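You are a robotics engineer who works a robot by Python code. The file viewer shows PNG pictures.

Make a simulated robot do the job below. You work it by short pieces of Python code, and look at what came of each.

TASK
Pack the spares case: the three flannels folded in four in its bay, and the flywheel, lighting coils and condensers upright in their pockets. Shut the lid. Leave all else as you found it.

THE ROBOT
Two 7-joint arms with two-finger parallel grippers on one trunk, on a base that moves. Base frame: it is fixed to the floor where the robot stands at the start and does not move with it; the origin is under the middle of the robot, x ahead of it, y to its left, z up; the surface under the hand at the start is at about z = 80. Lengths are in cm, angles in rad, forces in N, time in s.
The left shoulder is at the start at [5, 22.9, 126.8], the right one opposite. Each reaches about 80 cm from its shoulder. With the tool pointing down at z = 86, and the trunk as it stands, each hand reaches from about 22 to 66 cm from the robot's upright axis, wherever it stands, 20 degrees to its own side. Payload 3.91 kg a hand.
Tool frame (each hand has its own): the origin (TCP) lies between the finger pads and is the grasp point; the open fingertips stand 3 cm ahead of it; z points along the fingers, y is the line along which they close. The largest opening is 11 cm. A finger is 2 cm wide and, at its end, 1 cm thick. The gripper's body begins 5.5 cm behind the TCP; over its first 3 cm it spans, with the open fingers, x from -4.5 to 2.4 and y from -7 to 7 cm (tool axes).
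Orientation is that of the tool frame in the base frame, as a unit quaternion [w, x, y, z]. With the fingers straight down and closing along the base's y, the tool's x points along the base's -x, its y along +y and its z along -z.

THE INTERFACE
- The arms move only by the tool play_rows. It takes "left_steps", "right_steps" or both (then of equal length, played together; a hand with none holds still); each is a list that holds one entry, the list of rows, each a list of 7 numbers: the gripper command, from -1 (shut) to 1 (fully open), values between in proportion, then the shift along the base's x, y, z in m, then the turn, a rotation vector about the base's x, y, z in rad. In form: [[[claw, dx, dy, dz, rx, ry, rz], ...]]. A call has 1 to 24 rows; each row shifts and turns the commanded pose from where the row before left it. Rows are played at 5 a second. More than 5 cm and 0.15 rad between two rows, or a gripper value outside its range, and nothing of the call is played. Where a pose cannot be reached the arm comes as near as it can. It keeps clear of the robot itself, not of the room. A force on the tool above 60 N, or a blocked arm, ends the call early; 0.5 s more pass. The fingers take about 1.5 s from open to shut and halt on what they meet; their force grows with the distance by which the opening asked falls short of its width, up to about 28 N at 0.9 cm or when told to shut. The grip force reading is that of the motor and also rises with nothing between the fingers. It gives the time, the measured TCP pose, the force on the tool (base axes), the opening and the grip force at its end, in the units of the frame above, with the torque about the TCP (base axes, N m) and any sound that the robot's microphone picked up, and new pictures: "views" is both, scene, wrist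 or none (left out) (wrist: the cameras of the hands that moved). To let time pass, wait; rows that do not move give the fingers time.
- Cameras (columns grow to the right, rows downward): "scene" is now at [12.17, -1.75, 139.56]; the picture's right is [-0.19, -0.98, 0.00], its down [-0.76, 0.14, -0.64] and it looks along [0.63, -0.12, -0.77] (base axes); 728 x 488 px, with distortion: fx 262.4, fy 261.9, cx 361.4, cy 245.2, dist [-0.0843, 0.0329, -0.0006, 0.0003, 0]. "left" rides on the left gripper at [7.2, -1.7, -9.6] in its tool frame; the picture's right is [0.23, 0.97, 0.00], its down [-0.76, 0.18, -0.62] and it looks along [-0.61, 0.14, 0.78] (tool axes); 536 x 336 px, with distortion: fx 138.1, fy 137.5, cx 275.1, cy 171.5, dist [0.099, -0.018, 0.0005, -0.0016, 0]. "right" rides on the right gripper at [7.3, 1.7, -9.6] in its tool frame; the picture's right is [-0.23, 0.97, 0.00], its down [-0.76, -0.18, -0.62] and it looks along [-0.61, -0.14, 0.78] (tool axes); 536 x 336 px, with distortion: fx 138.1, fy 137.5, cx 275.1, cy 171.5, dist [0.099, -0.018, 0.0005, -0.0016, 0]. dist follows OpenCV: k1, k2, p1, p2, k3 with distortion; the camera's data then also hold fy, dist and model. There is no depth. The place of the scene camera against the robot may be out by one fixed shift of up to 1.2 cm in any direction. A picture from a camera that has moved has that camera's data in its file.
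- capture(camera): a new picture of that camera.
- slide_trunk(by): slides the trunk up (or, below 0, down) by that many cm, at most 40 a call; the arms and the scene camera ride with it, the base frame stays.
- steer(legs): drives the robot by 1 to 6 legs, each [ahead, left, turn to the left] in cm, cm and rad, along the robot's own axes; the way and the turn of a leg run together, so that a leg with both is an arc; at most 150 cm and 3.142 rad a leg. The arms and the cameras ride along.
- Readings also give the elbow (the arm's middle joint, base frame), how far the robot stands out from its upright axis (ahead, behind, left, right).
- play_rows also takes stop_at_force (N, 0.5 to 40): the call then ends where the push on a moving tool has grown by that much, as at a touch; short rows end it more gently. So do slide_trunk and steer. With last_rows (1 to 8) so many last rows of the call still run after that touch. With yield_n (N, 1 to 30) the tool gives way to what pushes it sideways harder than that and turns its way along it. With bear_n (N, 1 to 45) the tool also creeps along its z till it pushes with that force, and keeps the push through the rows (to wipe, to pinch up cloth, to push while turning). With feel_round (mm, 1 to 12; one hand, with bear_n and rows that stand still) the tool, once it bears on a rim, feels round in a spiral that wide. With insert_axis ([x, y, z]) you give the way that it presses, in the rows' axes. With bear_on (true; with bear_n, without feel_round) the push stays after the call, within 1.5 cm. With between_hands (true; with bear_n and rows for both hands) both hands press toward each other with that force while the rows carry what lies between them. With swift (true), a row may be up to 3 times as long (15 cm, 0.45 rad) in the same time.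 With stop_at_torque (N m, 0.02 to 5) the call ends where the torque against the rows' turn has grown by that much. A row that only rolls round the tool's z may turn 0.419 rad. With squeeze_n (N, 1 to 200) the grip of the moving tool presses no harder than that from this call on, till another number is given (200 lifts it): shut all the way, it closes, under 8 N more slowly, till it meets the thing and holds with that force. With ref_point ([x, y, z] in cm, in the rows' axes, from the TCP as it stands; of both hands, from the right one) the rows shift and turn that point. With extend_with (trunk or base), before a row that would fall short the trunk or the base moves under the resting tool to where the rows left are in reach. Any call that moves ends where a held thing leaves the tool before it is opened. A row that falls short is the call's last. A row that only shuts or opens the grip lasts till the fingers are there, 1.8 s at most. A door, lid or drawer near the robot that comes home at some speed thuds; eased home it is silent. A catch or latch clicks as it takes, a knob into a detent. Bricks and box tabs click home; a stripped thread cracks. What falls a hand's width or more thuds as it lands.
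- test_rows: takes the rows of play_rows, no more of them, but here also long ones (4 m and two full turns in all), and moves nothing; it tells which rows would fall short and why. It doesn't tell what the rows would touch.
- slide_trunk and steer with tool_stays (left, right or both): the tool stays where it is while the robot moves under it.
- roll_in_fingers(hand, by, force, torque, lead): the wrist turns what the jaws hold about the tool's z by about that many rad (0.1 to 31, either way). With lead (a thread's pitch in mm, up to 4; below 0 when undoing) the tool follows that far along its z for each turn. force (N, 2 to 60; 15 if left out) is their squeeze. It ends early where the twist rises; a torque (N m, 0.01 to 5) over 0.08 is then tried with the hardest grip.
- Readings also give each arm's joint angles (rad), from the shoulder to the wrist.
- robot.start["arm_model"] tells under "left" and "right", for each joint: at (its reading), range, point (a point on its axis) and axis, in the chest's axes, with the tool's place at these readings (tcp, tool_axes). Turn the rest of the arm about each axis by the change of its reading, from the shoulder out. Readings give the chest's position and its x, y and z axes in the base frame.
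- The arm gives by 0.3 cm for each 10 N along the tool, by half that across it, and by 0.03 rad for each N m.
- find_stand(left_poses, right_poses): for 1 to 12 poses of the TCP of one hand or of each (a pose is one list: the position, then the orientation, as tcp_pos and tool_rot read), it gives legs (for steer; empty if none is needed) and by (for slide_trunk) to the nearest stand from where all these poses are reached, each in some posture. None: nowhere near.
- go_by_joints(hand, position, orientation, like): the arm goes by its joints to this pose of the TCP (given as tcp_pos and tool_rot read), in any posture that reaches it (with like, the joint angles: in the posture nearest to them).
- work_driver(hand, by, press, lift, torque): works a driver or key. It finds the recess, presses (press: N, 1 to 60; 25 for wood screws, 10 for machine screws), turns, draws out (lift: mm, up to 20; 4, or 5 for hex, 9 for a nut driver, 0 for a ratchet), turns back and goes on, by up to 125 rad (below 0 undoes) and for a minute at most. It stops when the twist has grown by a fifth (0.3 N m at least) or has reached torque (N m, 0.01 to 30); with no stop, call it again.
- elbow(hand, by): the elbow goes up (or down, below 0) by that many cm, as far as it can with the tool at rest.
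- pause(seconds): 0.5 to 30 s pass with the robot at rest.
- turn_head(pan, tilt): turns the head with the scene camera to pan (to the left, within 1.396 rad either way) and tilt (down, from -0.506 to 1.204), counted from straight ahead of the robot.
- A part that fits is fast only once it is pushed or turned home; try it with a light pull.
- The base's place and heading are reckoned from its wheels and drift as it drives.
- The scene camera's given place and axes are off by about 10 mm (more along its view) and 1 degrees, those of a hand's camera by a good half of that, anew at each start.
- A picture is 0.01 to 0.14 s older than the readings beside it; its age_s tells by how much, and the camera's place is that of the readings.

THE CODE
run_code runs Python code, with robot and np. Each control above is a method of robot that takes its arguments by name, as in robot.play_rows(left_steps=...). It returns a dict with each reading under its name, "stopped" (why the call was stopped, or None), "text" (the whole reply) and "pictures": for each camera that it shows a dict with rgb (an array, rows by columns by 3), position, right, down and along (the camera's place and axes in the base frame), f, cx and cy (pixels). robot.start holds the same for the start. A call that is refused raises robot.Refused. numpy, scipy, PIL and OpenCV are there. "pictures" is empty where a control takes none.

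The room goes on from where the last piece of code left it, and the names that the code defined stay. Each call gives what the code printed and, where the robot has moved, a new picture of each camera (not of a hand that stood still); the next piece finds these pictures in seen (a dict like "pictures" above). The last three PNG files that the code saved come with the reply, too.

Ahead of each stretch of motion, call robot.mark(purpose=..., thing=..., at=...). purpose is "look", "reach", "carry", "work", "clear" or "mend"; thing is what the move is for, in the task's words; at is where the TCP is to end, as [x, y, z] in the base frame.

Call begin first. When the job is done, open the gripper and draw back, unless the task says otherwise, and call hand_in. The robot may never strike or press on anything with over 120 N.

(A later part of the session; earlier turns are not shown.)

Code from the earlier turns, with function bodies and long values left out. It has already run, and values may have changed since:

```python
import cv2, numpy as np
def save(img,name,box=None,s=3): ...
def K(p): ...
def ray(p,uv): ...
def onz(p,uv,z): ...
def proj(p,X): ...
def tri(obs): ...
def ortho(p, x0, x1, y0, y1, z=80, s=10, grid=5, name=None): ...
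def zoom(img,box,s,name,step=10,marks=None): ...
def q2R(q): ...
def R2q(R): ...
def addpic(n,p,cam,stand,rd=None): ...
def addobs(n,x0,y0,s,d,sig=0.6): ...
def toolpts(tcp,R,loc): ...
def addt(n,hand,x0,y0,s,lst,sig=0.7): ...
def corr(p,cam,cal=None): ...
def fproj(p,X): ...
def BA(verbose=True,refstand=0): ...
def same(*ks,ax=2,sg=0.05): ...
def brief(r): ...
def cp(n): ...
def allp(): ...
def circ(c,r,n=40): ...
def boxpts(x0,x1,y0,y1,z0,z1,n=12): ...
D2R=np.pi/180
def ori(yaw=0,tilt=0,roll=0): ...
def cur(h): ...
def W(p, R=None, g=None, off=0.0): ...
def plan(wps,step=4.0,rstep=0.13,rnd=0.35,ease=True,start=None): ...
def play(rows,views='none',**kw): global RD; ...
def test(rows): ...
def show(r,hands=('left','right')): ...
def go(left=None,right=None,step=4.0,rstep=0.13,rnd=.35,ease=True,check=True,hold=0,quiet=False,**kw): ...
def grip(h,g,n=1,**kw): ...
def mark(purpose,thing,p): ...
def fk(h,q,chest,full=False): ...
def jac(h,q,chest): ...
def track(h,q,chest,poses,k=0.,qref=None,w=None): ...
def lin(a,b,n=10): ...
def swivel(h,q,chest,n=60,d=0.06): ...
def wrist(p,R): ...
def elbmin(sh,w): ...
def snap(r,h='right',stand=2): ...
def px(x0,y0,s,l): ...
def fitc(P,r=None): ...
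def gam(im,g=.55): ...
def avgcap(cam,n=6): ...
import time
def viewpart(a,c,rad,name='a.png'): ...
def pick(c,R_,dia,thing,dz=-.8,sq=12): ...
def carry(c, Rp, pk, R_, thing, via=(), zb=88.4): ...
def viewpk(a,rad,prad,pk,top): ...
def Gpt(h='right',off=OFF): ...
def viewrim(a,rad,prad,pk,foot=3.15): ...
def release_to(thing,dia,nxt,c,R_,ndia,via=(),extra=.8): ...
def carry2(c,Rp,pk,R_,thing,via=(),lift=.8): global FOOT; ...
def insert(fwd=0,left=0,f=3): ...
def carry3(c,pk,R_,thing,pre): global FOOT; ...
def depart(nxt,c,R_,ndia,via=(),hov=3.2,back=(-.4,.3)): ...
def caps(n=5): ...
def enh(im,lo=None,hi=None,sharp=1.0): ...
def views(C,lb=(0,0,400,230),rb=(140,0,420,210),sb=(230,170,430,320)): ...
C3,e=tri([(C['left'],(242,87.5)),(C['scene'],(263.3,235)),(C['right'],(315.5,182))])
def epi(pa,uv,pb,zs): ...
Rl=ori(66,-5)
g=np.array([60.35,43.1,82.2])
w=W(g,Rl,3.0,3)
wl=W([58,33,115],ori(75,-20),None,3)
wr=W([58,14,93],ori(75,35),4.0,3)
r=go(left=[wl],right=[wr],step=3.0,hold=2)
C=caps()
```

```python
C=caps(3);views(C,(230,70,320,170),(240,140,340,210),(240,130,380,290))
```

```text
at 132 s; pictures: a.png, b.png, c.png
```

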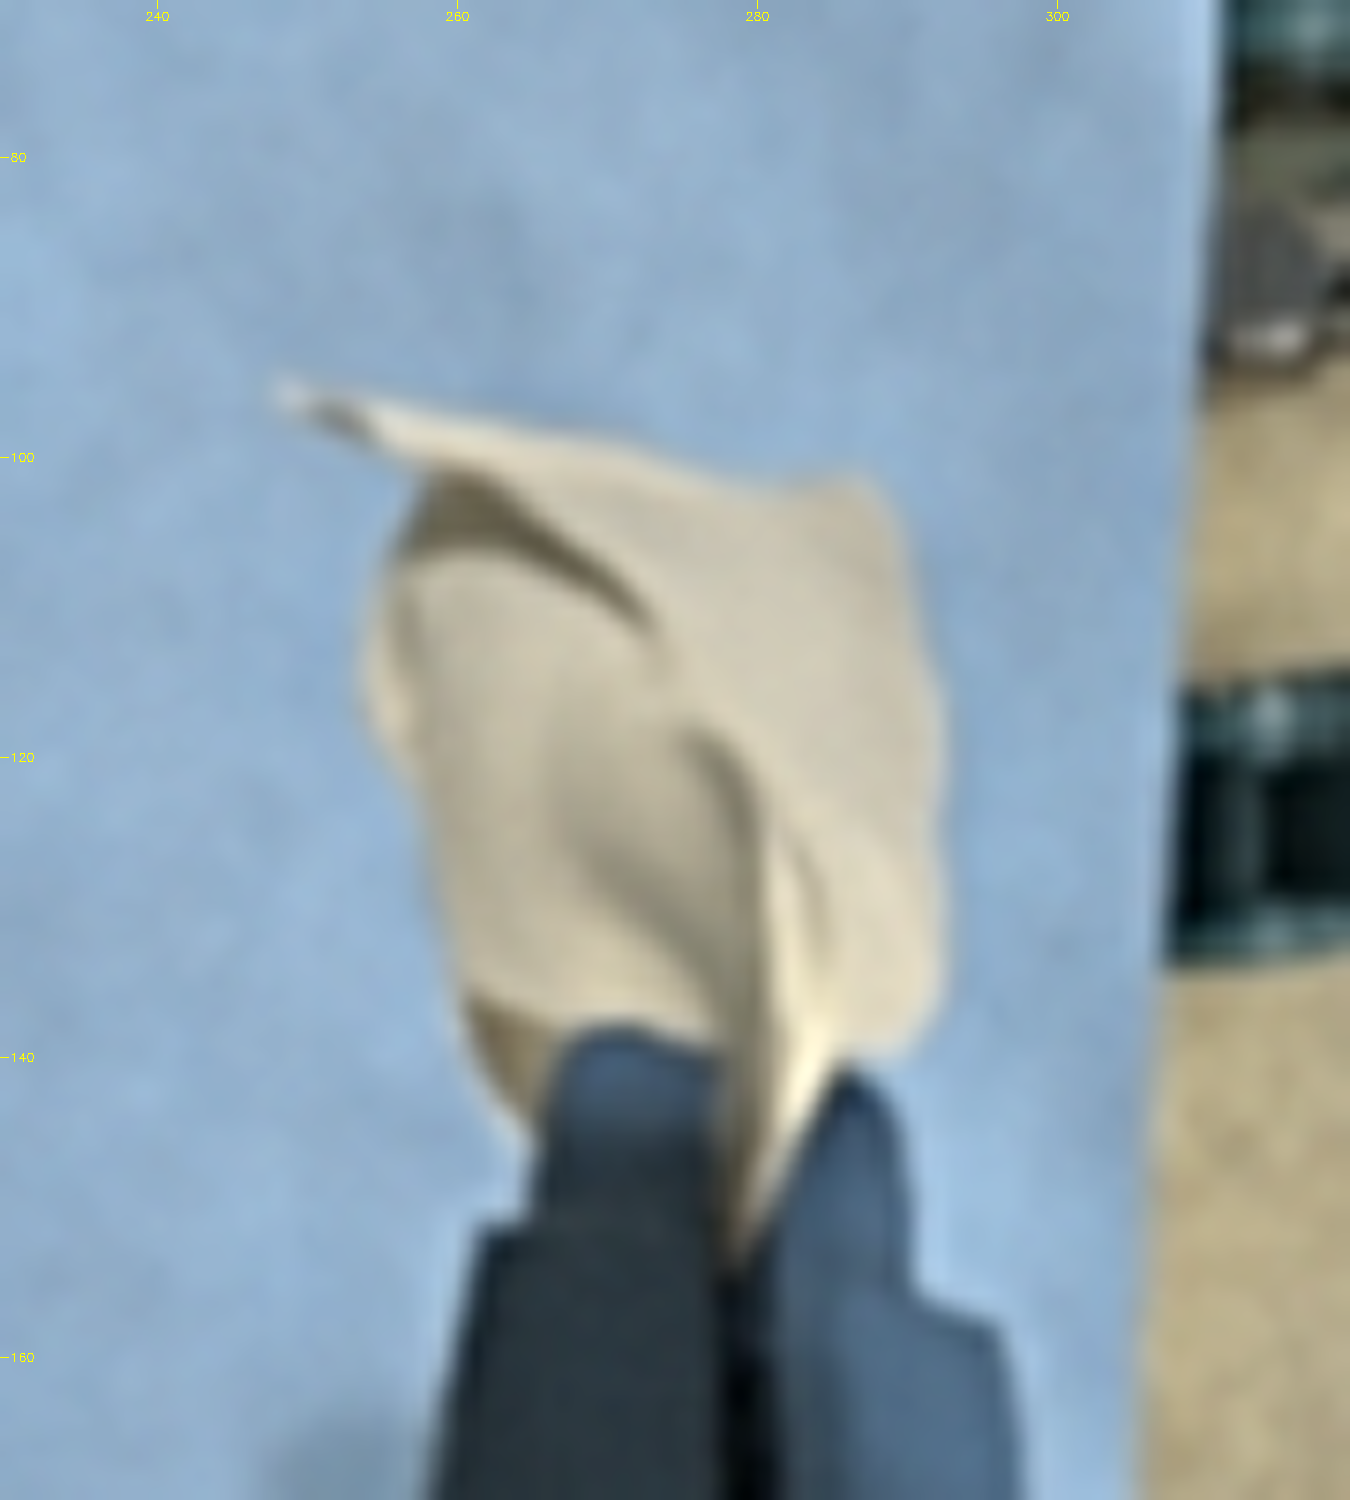

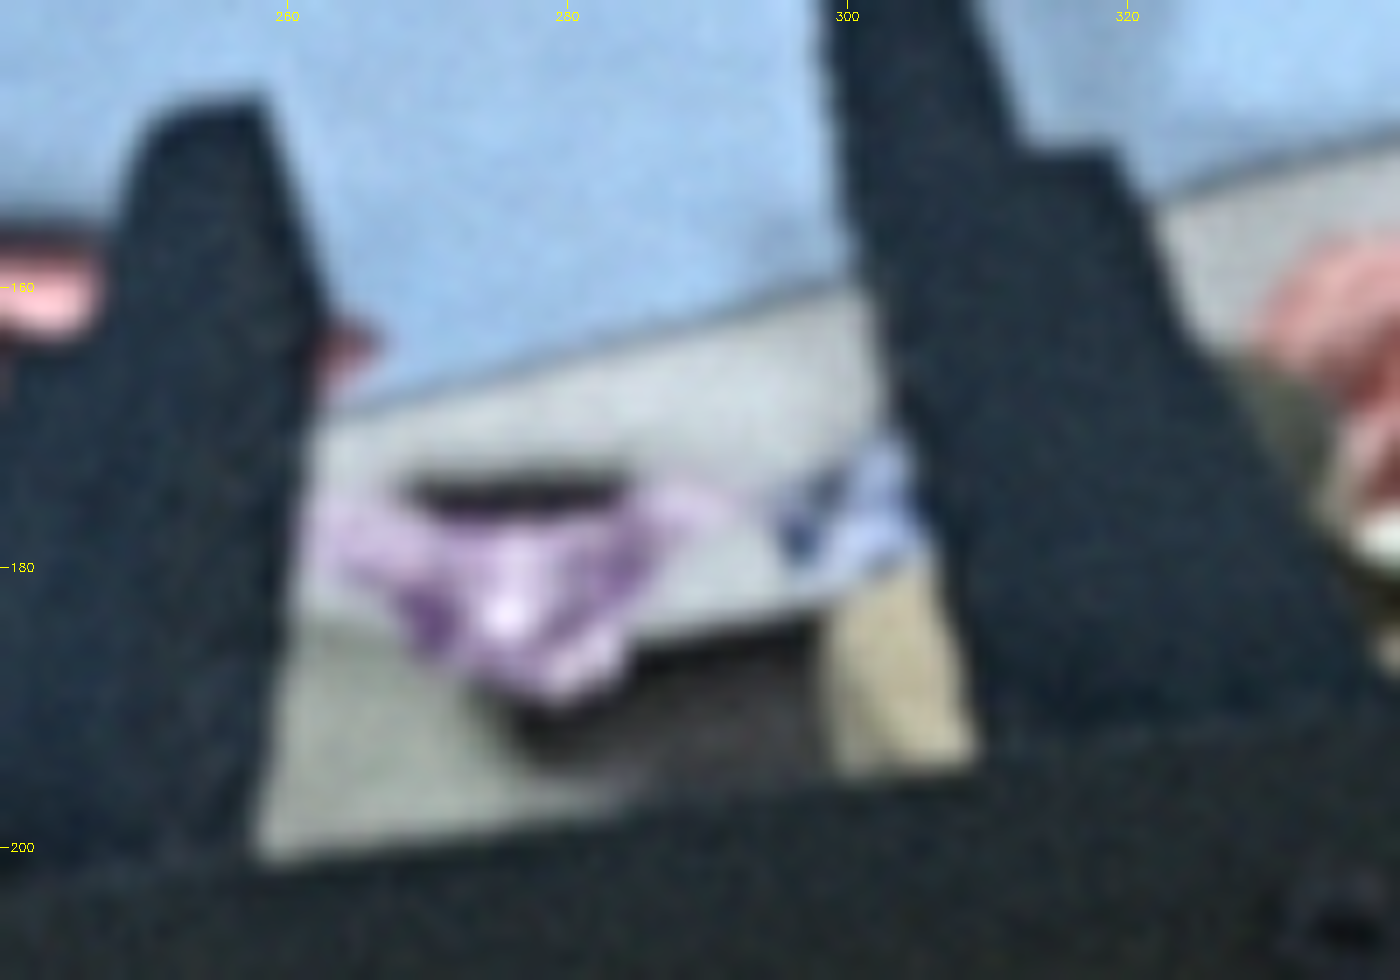

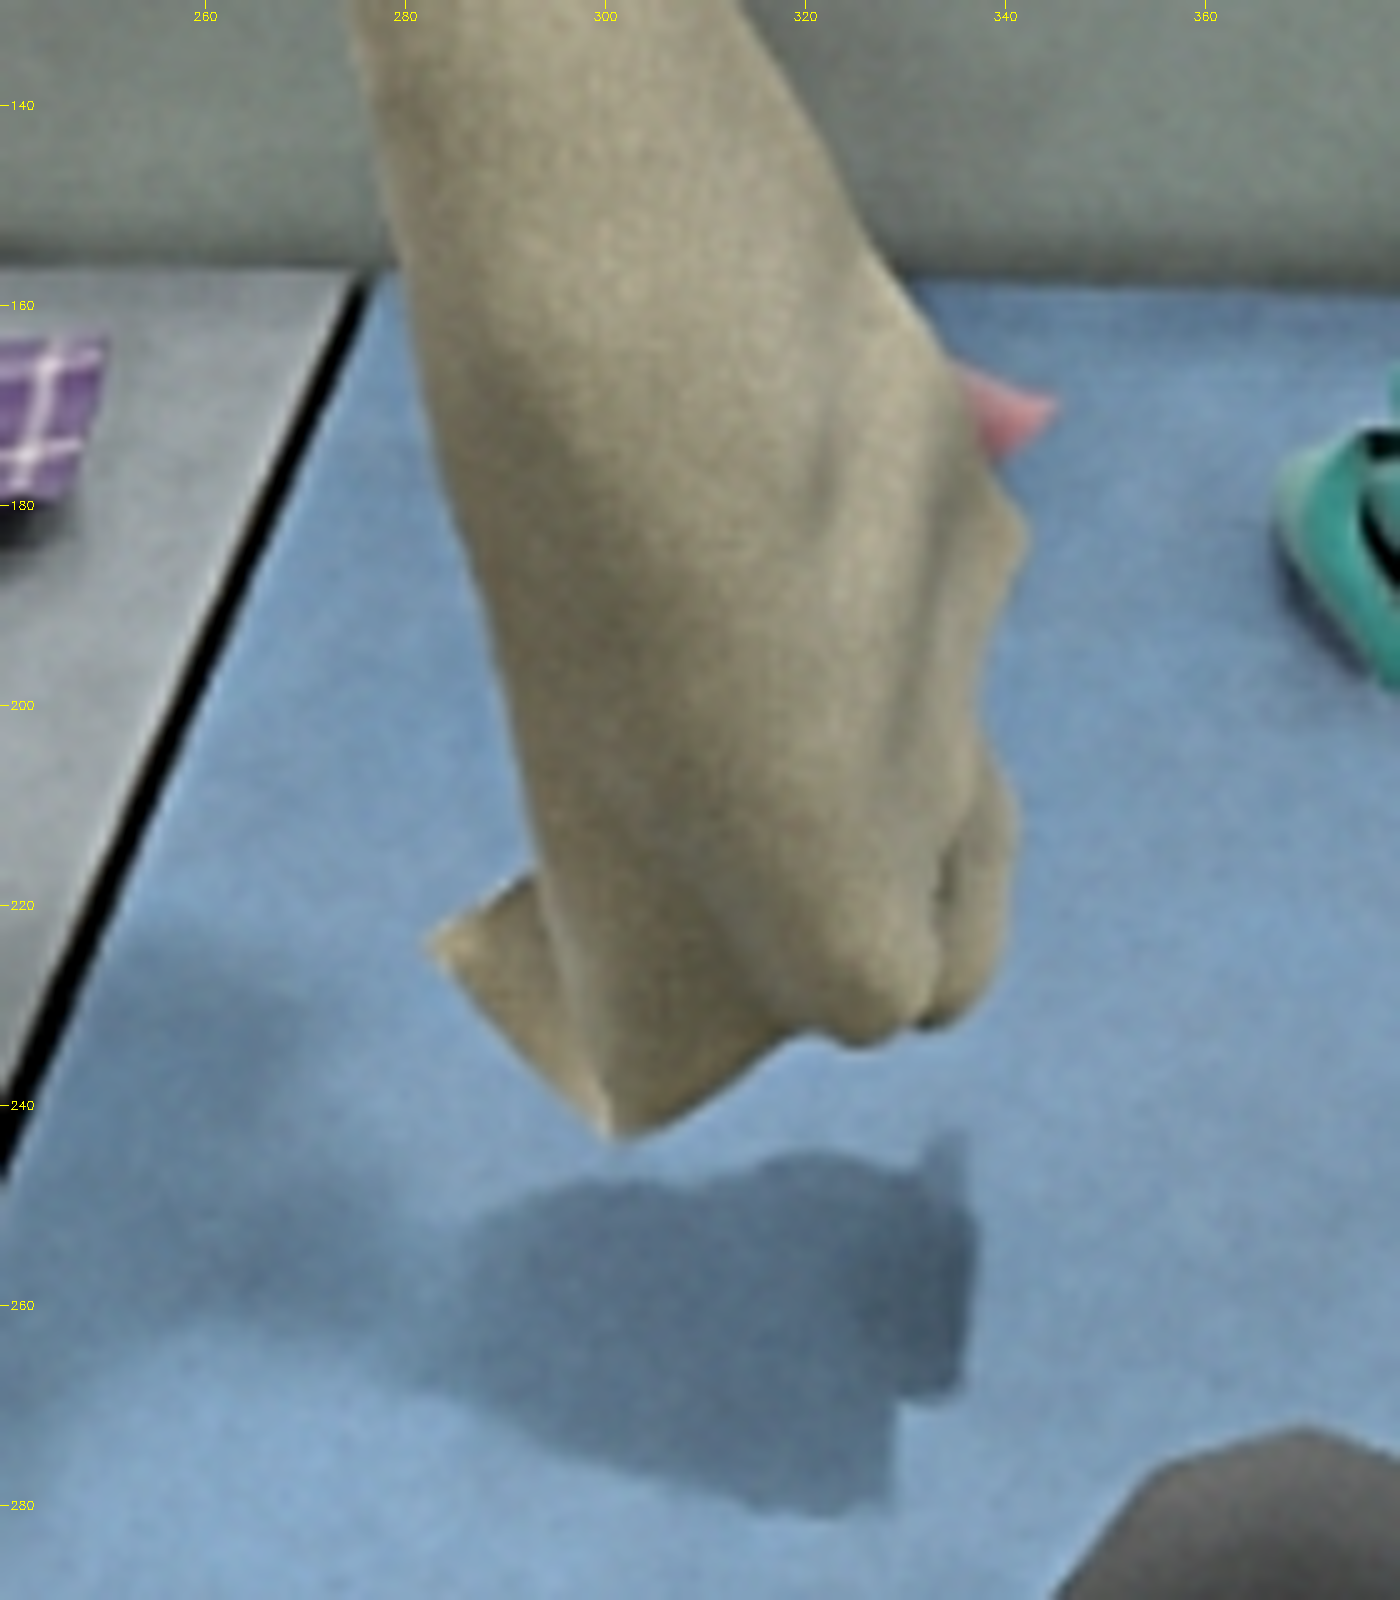

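```python
K1,e=tri([(C['left'],(248,95.5)),(C['scene'],(342.3,183))]);print(K1,e,'from grip',np.linalg.norm(K1-Gpt('left',2)))
for uv in[(336,168),(338,196),(337,204),(326,232),(301,243),(282.5,224),(325,155)]:
    X=np.array([onz(C['scene'],uv,z) for z in(84,88,92,96,100,104)]);print(uv);print(np.round(np.hstack([X,fproj(C['left'],X),fproj(C['right'],X)]),1))
```

```text
[61.925 25.522 97.995] [0.14646864242844523, 0.1464686424284339] from grip 19.9770791230722
(336, 168)
[[ 83.6  30.6  84.  179.8 125.4 220.6 167.6]
 [ 78.5  29.6  88.  190.6 121.4 232.  176.2]
 [ 73.5  28.7  92.  203.6 116.5 245.9 186.7]
 [ 68.4  27.7  96.  219.7 110.3 263.4 200.1]
 [ 63.4  26.7 100.  240.  102.2 286.5 218.1]
 [ 58.4  25.8 104.  266.9  91.  319.3 244.2]]
(338, 196)
[[ 72.9  28.9  84.  217.2 118.4 246.5 156. ]
 [ 68.8  28.1  88.  227.7 114.4 259.7 165.7]
 [ 64.7  27.3  92.  240.3 109.4 275.9 177.8]
 [ 60.6  26.5  96.  256.  102.9 296.7 193.3]
 [ 56.6  25.7 100.  276.3  94.4 325.  214.5]
 [ 52.5  24.9 104.  303.8  82.3 367.  246. ]]
(337, 204)
[[ 70.2  28.8  84.  226.7 118.1 255.2 152.9]
 [ 66.4  28.   88.  237.  114.  268.8 163. ]
 [ 62.5  27.2  92.  249.6 108.9 285.6 175.4]
 [ 58.7  26.4  96.  265.2 102.4 307.4 191.4]
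 [ 54.8  25.6 100.  285.5  93.8 337.3 213.4]
 [ 51.   24.8 104.  313.2  81.5 382.1 246.3]]
(326, 232)
[[ 61.7  30.3  84.  256.2 122.6 289.  144.7]
 [ 58.6  29.4  88.  266.2 118.5 303.9 155.2]
 [ 55.5  28.5  92.  278.4 113.4 322.6 168.4]
 [ 52.4  27.5  96.  293.9 106.9 347.5 185.6]
 [ 49.3  26.6 100.  314.2  98.1 382.5 209.6]
 [ 46.2  25.7 104.  342.3  85.8 435.4 245.6]]
(301, 243)
[[ 58.6  35.3  84.  267.6 138.8 307.5 148.3]
 [ 55.8  33.9  88.  277.2 134.9 321.4 158. ]
 [ 52.9  32.5  92.  288.9 130.2 339.1 170.1]
 [ 50.1  31.2  96.  303.7 124.1 362.6 185.9]
 [ 47.3  29.8 100.  323.2 116.  395.4 207.9]
 [ 44.5  28.4 104.  350.3 104.5 444.2 240.5]]
(282.5, 224)
[[ 63.7  40.5  84.  253.4 155.6 295.1 159.7]
 [ 60.4  38.7  88.  262.6 152.  306.6 167.9]
 [ 57.1  36.8  92.  273.8 147.6 321.1 178.2]
 [ 53.9  35.   96.  287.9 142.  340.  191.5]
 [ 50.6  33.2 100.  306.2 134.6 365.9 209.7]
 [ 47.3  31.3 104.  331.3 124.4 404.1 236.3]]
(325, 155)
[[ 89.2  34.3  84.  162.5 139.4 216.8 174.5]
 [ 83.7  33.   88.  173.3 135.4 226.9 182.1]
 [ 78.1  31.8  92.  186.3 130.7 239.1 191.4]
 [ 72.6  30.5  96.  202.3 124.7 254.5 203.3]
 [ 67.1  29.2 100.  222.3 117.1 274.5 219.1]
 [ 61.5  27.9 104.  248.5 106.6 302.5 241.6]]
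at 132 s; pictures: none, as the robot has not moved
```

```python
wl=W([62,34,112],ori(-5,-3),None,3);wr=W([56,20,95],ori(80,50),3.6,3)
mark('work','flannel',wl[0])
r=go(left=[wl],right=[wr],step=2.5,rstep=.11,hold=4)
time.sleep(2)
C=caps(3);views(C,(200,40,360,190),(200,110,360,215),(240,100,420,290))
```

```text
t 136.6 stopped None
  left [62.11, 33.92, 114.91] [-0.027, 0.043, 0.999, 0.002] F [0.3, -0.1, 0.3] gap 0.2 g 27.7 elb [45.89, 57.48, 127.12] q [ 1.96  0.56 -1.58  1.54 -1.2   1.81 -2.21]
  right [55.56, 17.79, 97.02] [0.323, -0.584, 0.694, 0.271] F [-1.3, -2.1, -1.2] gap 3.44 g 0.0 elb [40.09, -23.01, 103.1] q [ 0.92  0.75 -1.08  2.09  1.38 -0.96 -0.26]
   left joints allow a turn about the tool's z of: [0.698, -5.585] | right joints allow a turn about the tool's z of: [3.316, -2.793] | stands out: [52.0, 30.0, 44.0, 50.0] | chest position: [15.63, 19.86, 116.73] | stops so far: 1
at 138 s; pictures: scene, right, left, a.png, b.png, c.png
```

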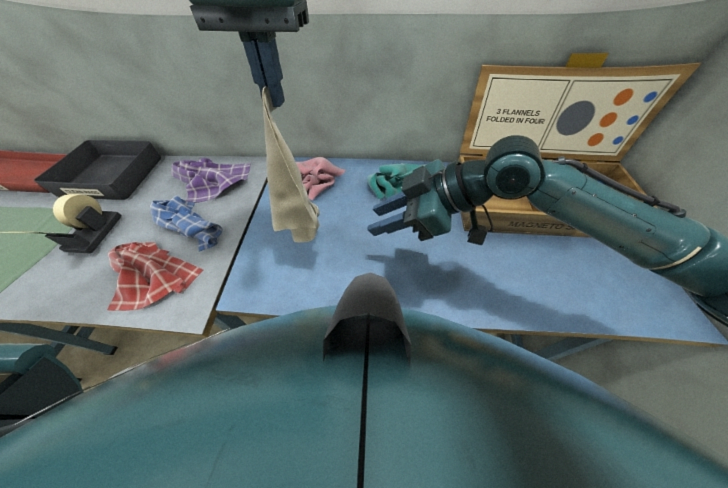

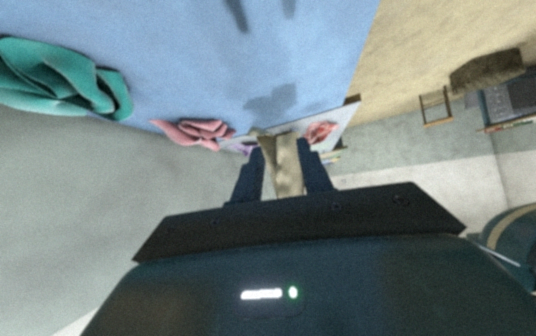

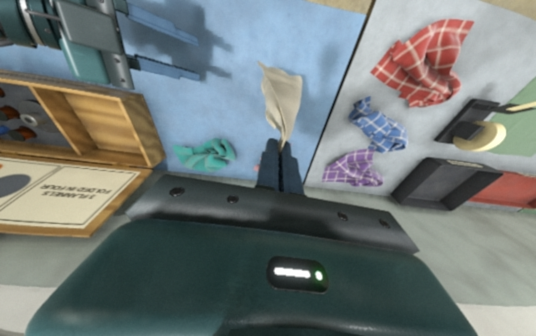

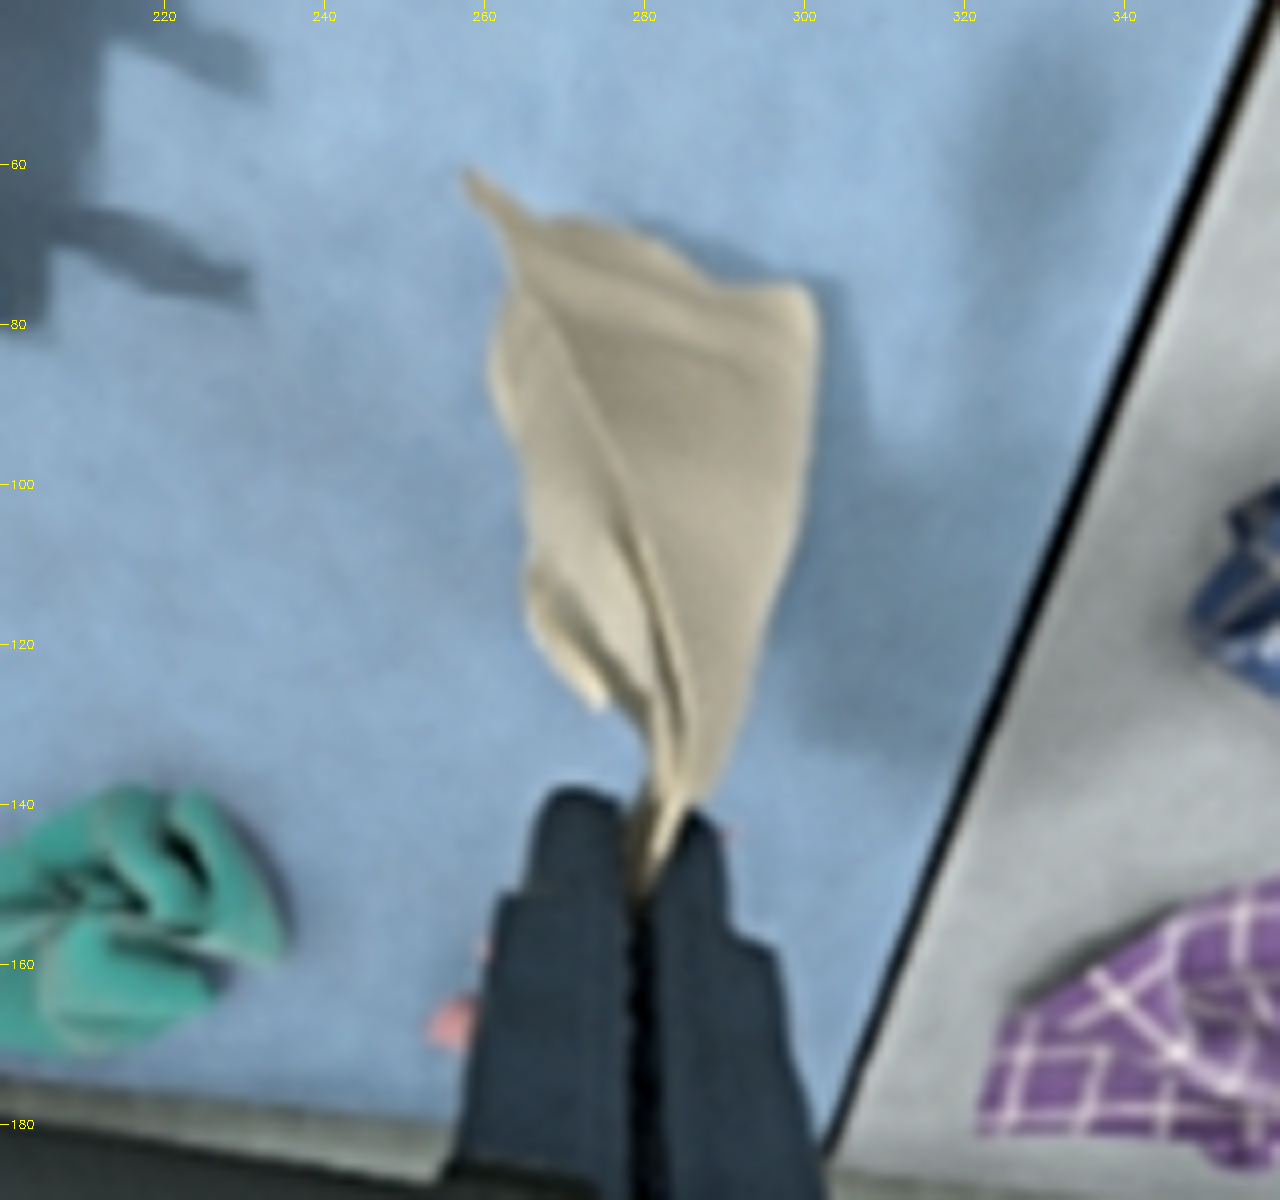

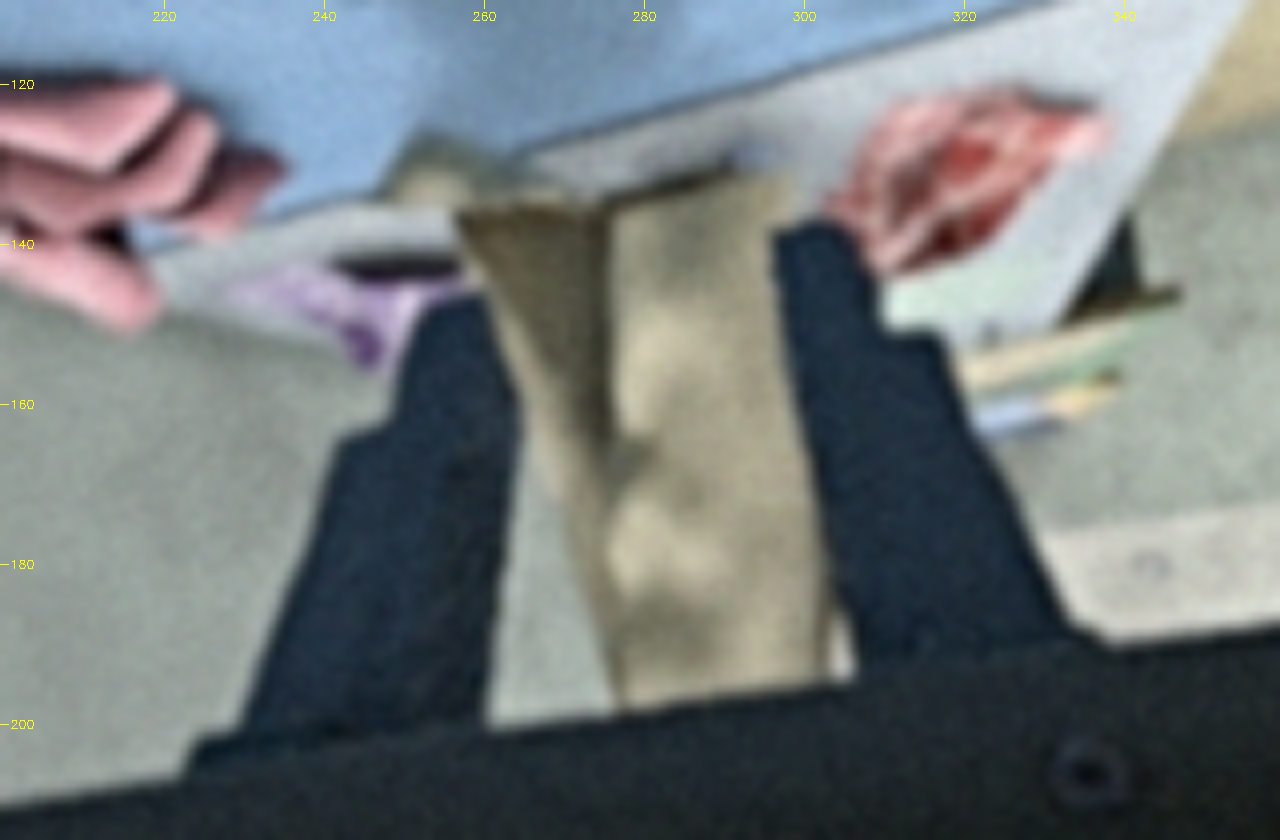

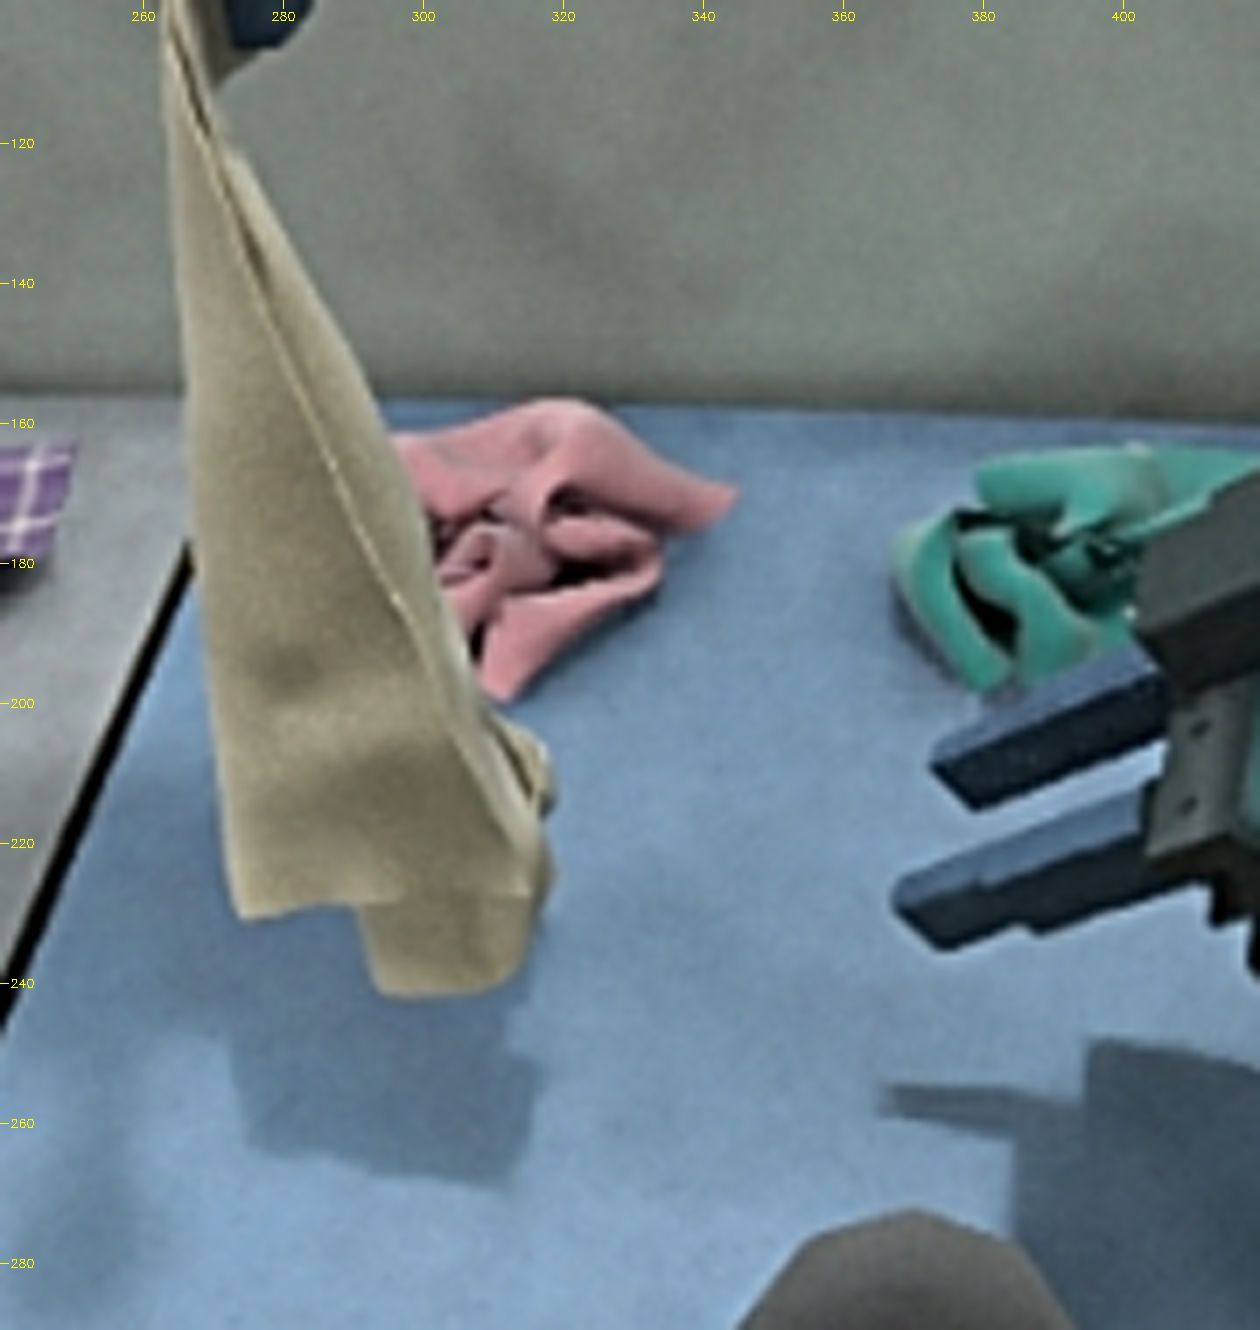

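```python
K1,e=tri([(C['left'],(257.5,61)),(C['scene'],(315,227.5))]);print(K1,e,'from grip',np.linalg.norm(K1-Gpt('left',2)),fproj(C['right'],K1))
def epitab(src,uvs,zs):
    o=[c for c in('scene','left','right') if c!=src]
    for uv in uvs:
        X=np.array([onz(C[src],uv,z) for z in zs]);print(uv,o);print(np.round(np.hstack([X]+[fproj(C[c],X) for c in o]),1))
epitab('scene',[(305,206),(297,186),(303,227.5),(290,228),(274,230)],[88,90,92,94,96,98])
```

```text
[55.063 29.904 93.846] [0.17129301554058105, 0.17129301554058862] from grip 20.68687126787873 [[300.217 149.426]]
(305, 206) ['left', 'right']
[[ 65.5  34.9  88.  277.5 119.1 253.3 137.3]
 [ 63.6  34.1  90.  275.7 112.8 260.9 143.5]
 [ 61.7  33.4  92.  273.7 105.2 269.2 150.2]
 [ 59.9  32.7  94.  271.1  96.1 278.3 157.5]
 [ 58.   31.9  96.  268.   84.7 288.3 165.6]
 [ 56.1  31.2  98.  264.   70.2 299.5 174.6]]
(297, 186) ['left', 'right']
[[ 71.8  37.9  88.  284.6 143.1 237.4 145.7]
 [ 69.6  37.   90.  283.3 138.2 244.2 151. ]
 [ 67.4  36.2  92.  281.7 132.5 251.5 156.8]
 [ 65.2  35.3  94.  279.8 125.6 259.6 163.2]
 [ 63.   34.4  96.  277.5 117.2 268.4 170.1]
 [ 60.8  33.5  98.  274.6 106.6 278.3 177.9]]
(303, 227.5) ['left', 'right']
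[[ 59.6  34.2  88.  278.5  91.5 277.1 129.6]
 [ 58.   33.5  90.  276.5  83.3 285.2 136.3]
 [ 56.4  32.8  92.  274.2  73.3 294.  143.6]
 [ 54.8  32.1  94.  271.3  60.9 303.7 151.6]
 [ 53.2  31.4  96.  267.7  45.3 314.5 160.4]
 [ 51.6  30.7  98.  263.   25.1 326.7 170.3]]
(290, 228) ['left', 'right']
[[ 59.3  36.9  88.  290.   92.3 281.6 132.6]
 [ 57.8  36.   90.  288.5  84.1 289.  138.8]
 [ 56.2  35.2  92.  286.7  74.1 297.2 145.5]
 [ 54.6  34.4  94.  284.5  61.9 306.1 152.8]
 [ 53.   33.5  96.  281.8  46.5 316.1 161. ]
 [ 51.4  32.7  98.  278.2  26.5 327.4 170.1]]
(274, 230) ['left', 'right']
[[ 58.7  40.1  88.  304.2  91.2 287.6 135.3]
 [ 57.2  39.1  90.  303.3  82.9 294.4 140.9]
 [ 55.6  38.1  92.  302.2  72.9 301.8 147. ]
 [ 54.   37.1  94.  300.8  60.5 310.1 153.8]
 [ 52.5  36.1  96.  299.1  45.  319.3 161.3]
 [ 50.9  35.1  98.  296.9  24.8 329.6 169.7]]
at 138 s; pictures: none, as the robot has not moved
```

```python
Rr_=ori(70,50);g=np.array([55.9,31.9,93.4]);f=np.array([np.cos(70*D2R),np.sin(70*D2R),0])
w=W(g,Rr_,3.3,3);mark('reach','flannel',w[0])
r=go(right=[W(g-4.5*f+[0,0,.8],Rr_,3.3,3),w],step=[3.5,1.8])
C=caps(3);views(C,(200,30,340,150),(220,100,340,205),(270,170,380,260))
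```

```text
t 140.5 stopped None
  right [55.09, 29.71, 95.3] [0.345, -0.52, 0.743, 0.244] F [-1.5, -2.1, -1.2] gap 3.44 g 0.1 elb [44.4, -12.2, 99.01] q [ 0.91  0.36 -1.2   2.    0.85 -1.04  0.22]
   right joints allow a turn about the tool's z of: [2.793, -5.934] | stands out: [52.0, 30.0, 44.0, 38.0] | chest position: [15.64, 19.87, 116.73] | stops so far: 1
at 142 s; pictures: scene, right, a.png, b.png, c.png
```

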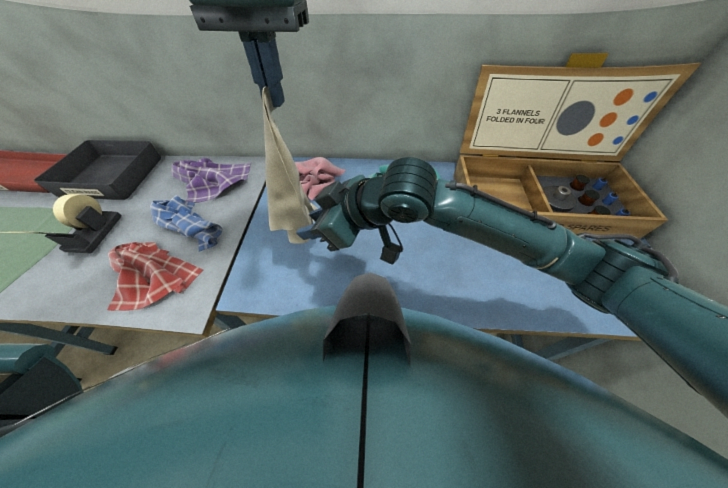

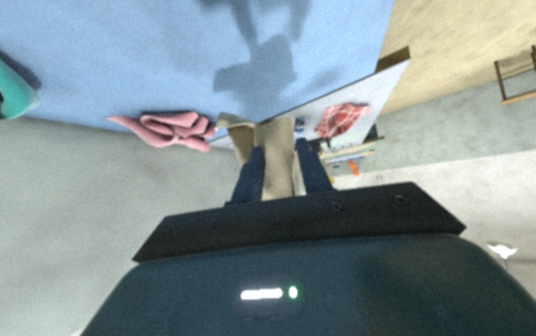

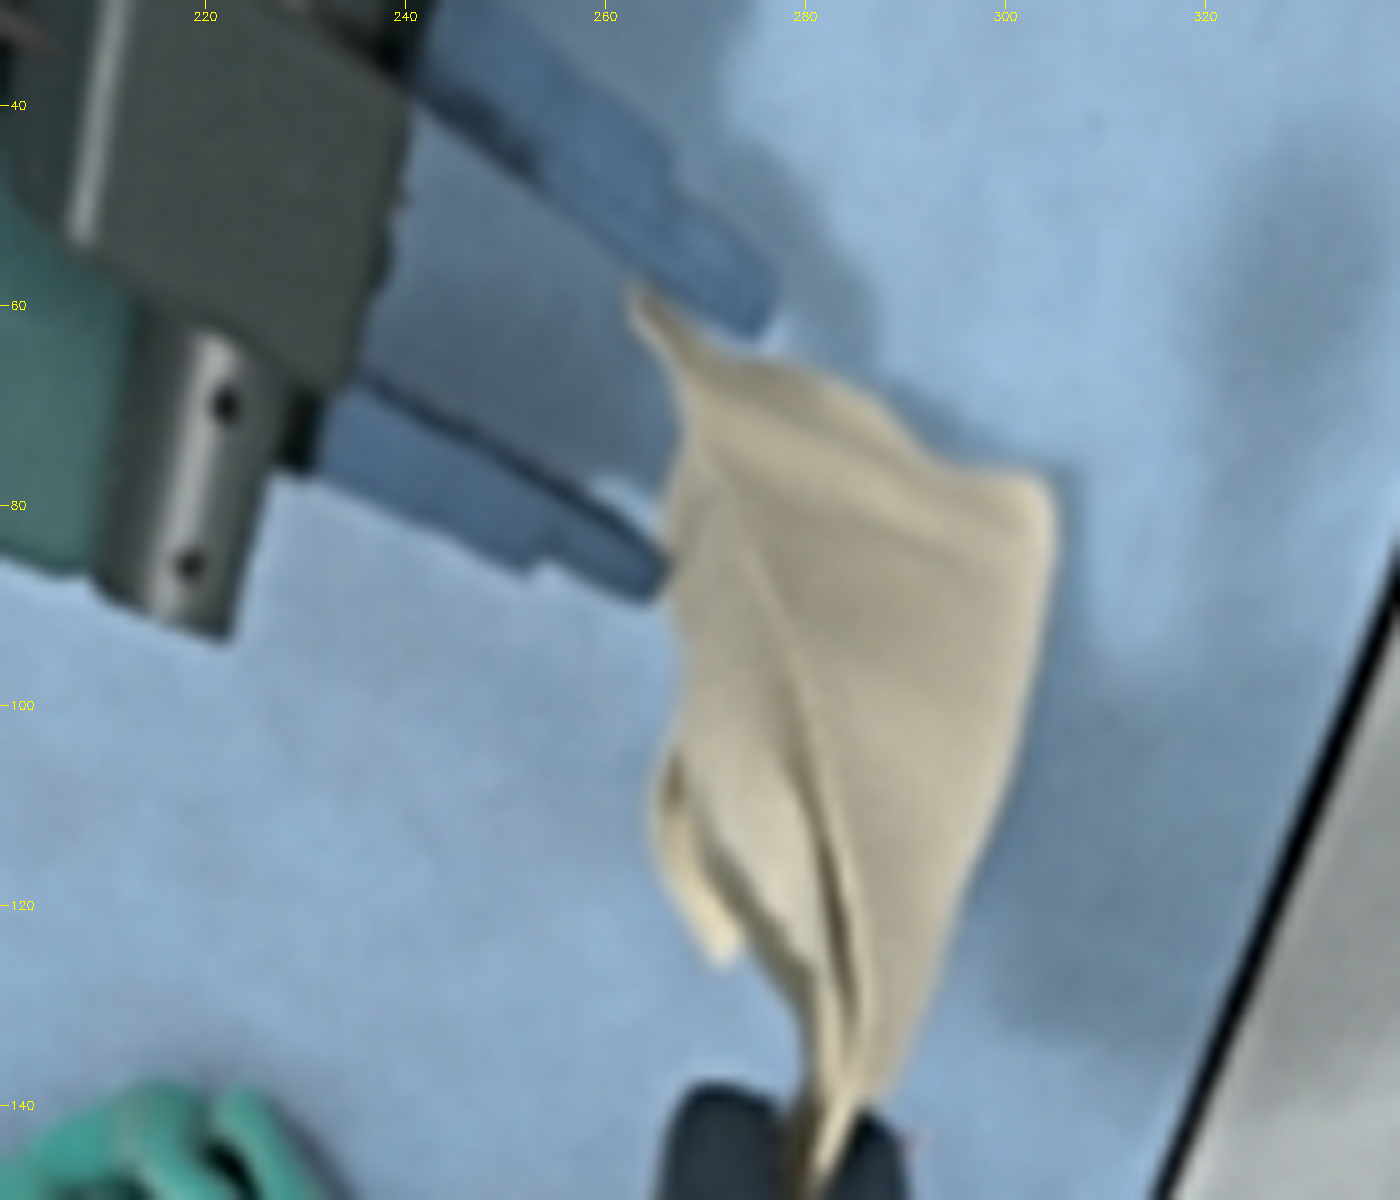

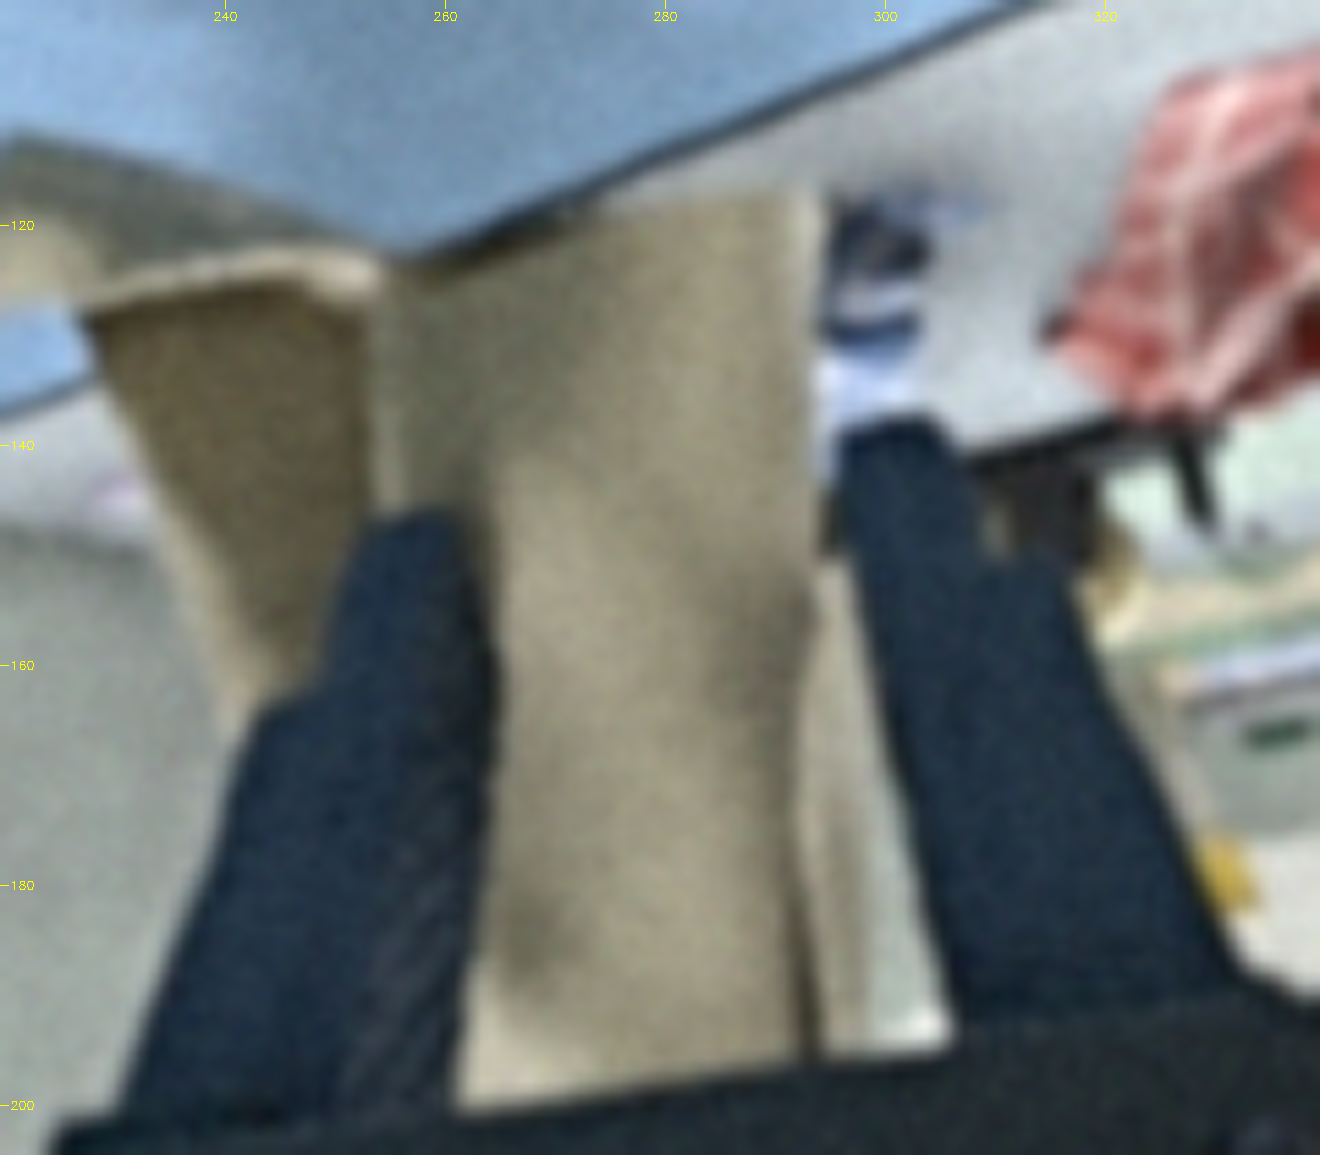

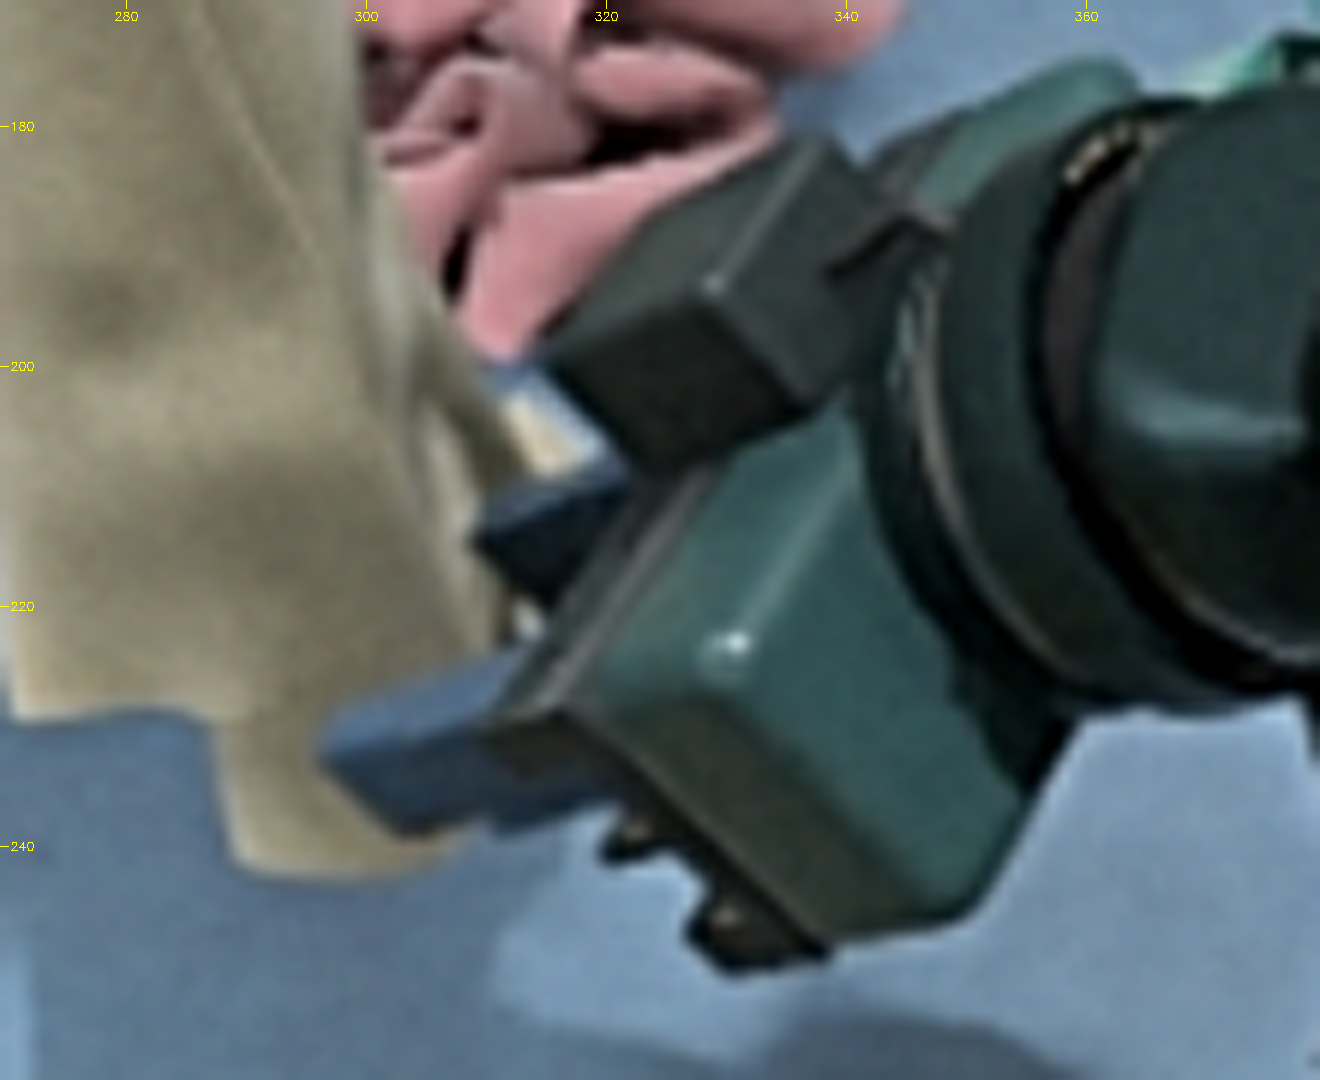

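```python
t,R=cur('right');d=R.apply([-.35,.3,.25])/100
r=play({'right':[[-0.6,*d,0,0,0],[-1,0,0,0,0,0,0]]},squeeze_n=200);r=grip('right',0)
C=caps(3);views(C,(200,30,340,150),(220,100,340,205),(270,170,380,260))
```

```text
t 142.8 stopped None
  right [54.97, 30.2, 95.45] [0.344, -0.521, 0.742, 0.244] F [-1.5, -2.2, -1.5] gap 0.27 g 27.5 elb [44.61, -11.69, 99.01] q [ 0.91  0.34 -1.2   1.99  0.84 -1.04  0.23]
   right joints allow a turn about the tool's z of: [2.618, -5.934] | stands out: [52.0, 30.0, 44.0, 38.0] | chest position: [15.63, 19.87, 116.73] | stops so far: 1
at 143 s; pictures: scene, right, a.png, b.png, c.png
```

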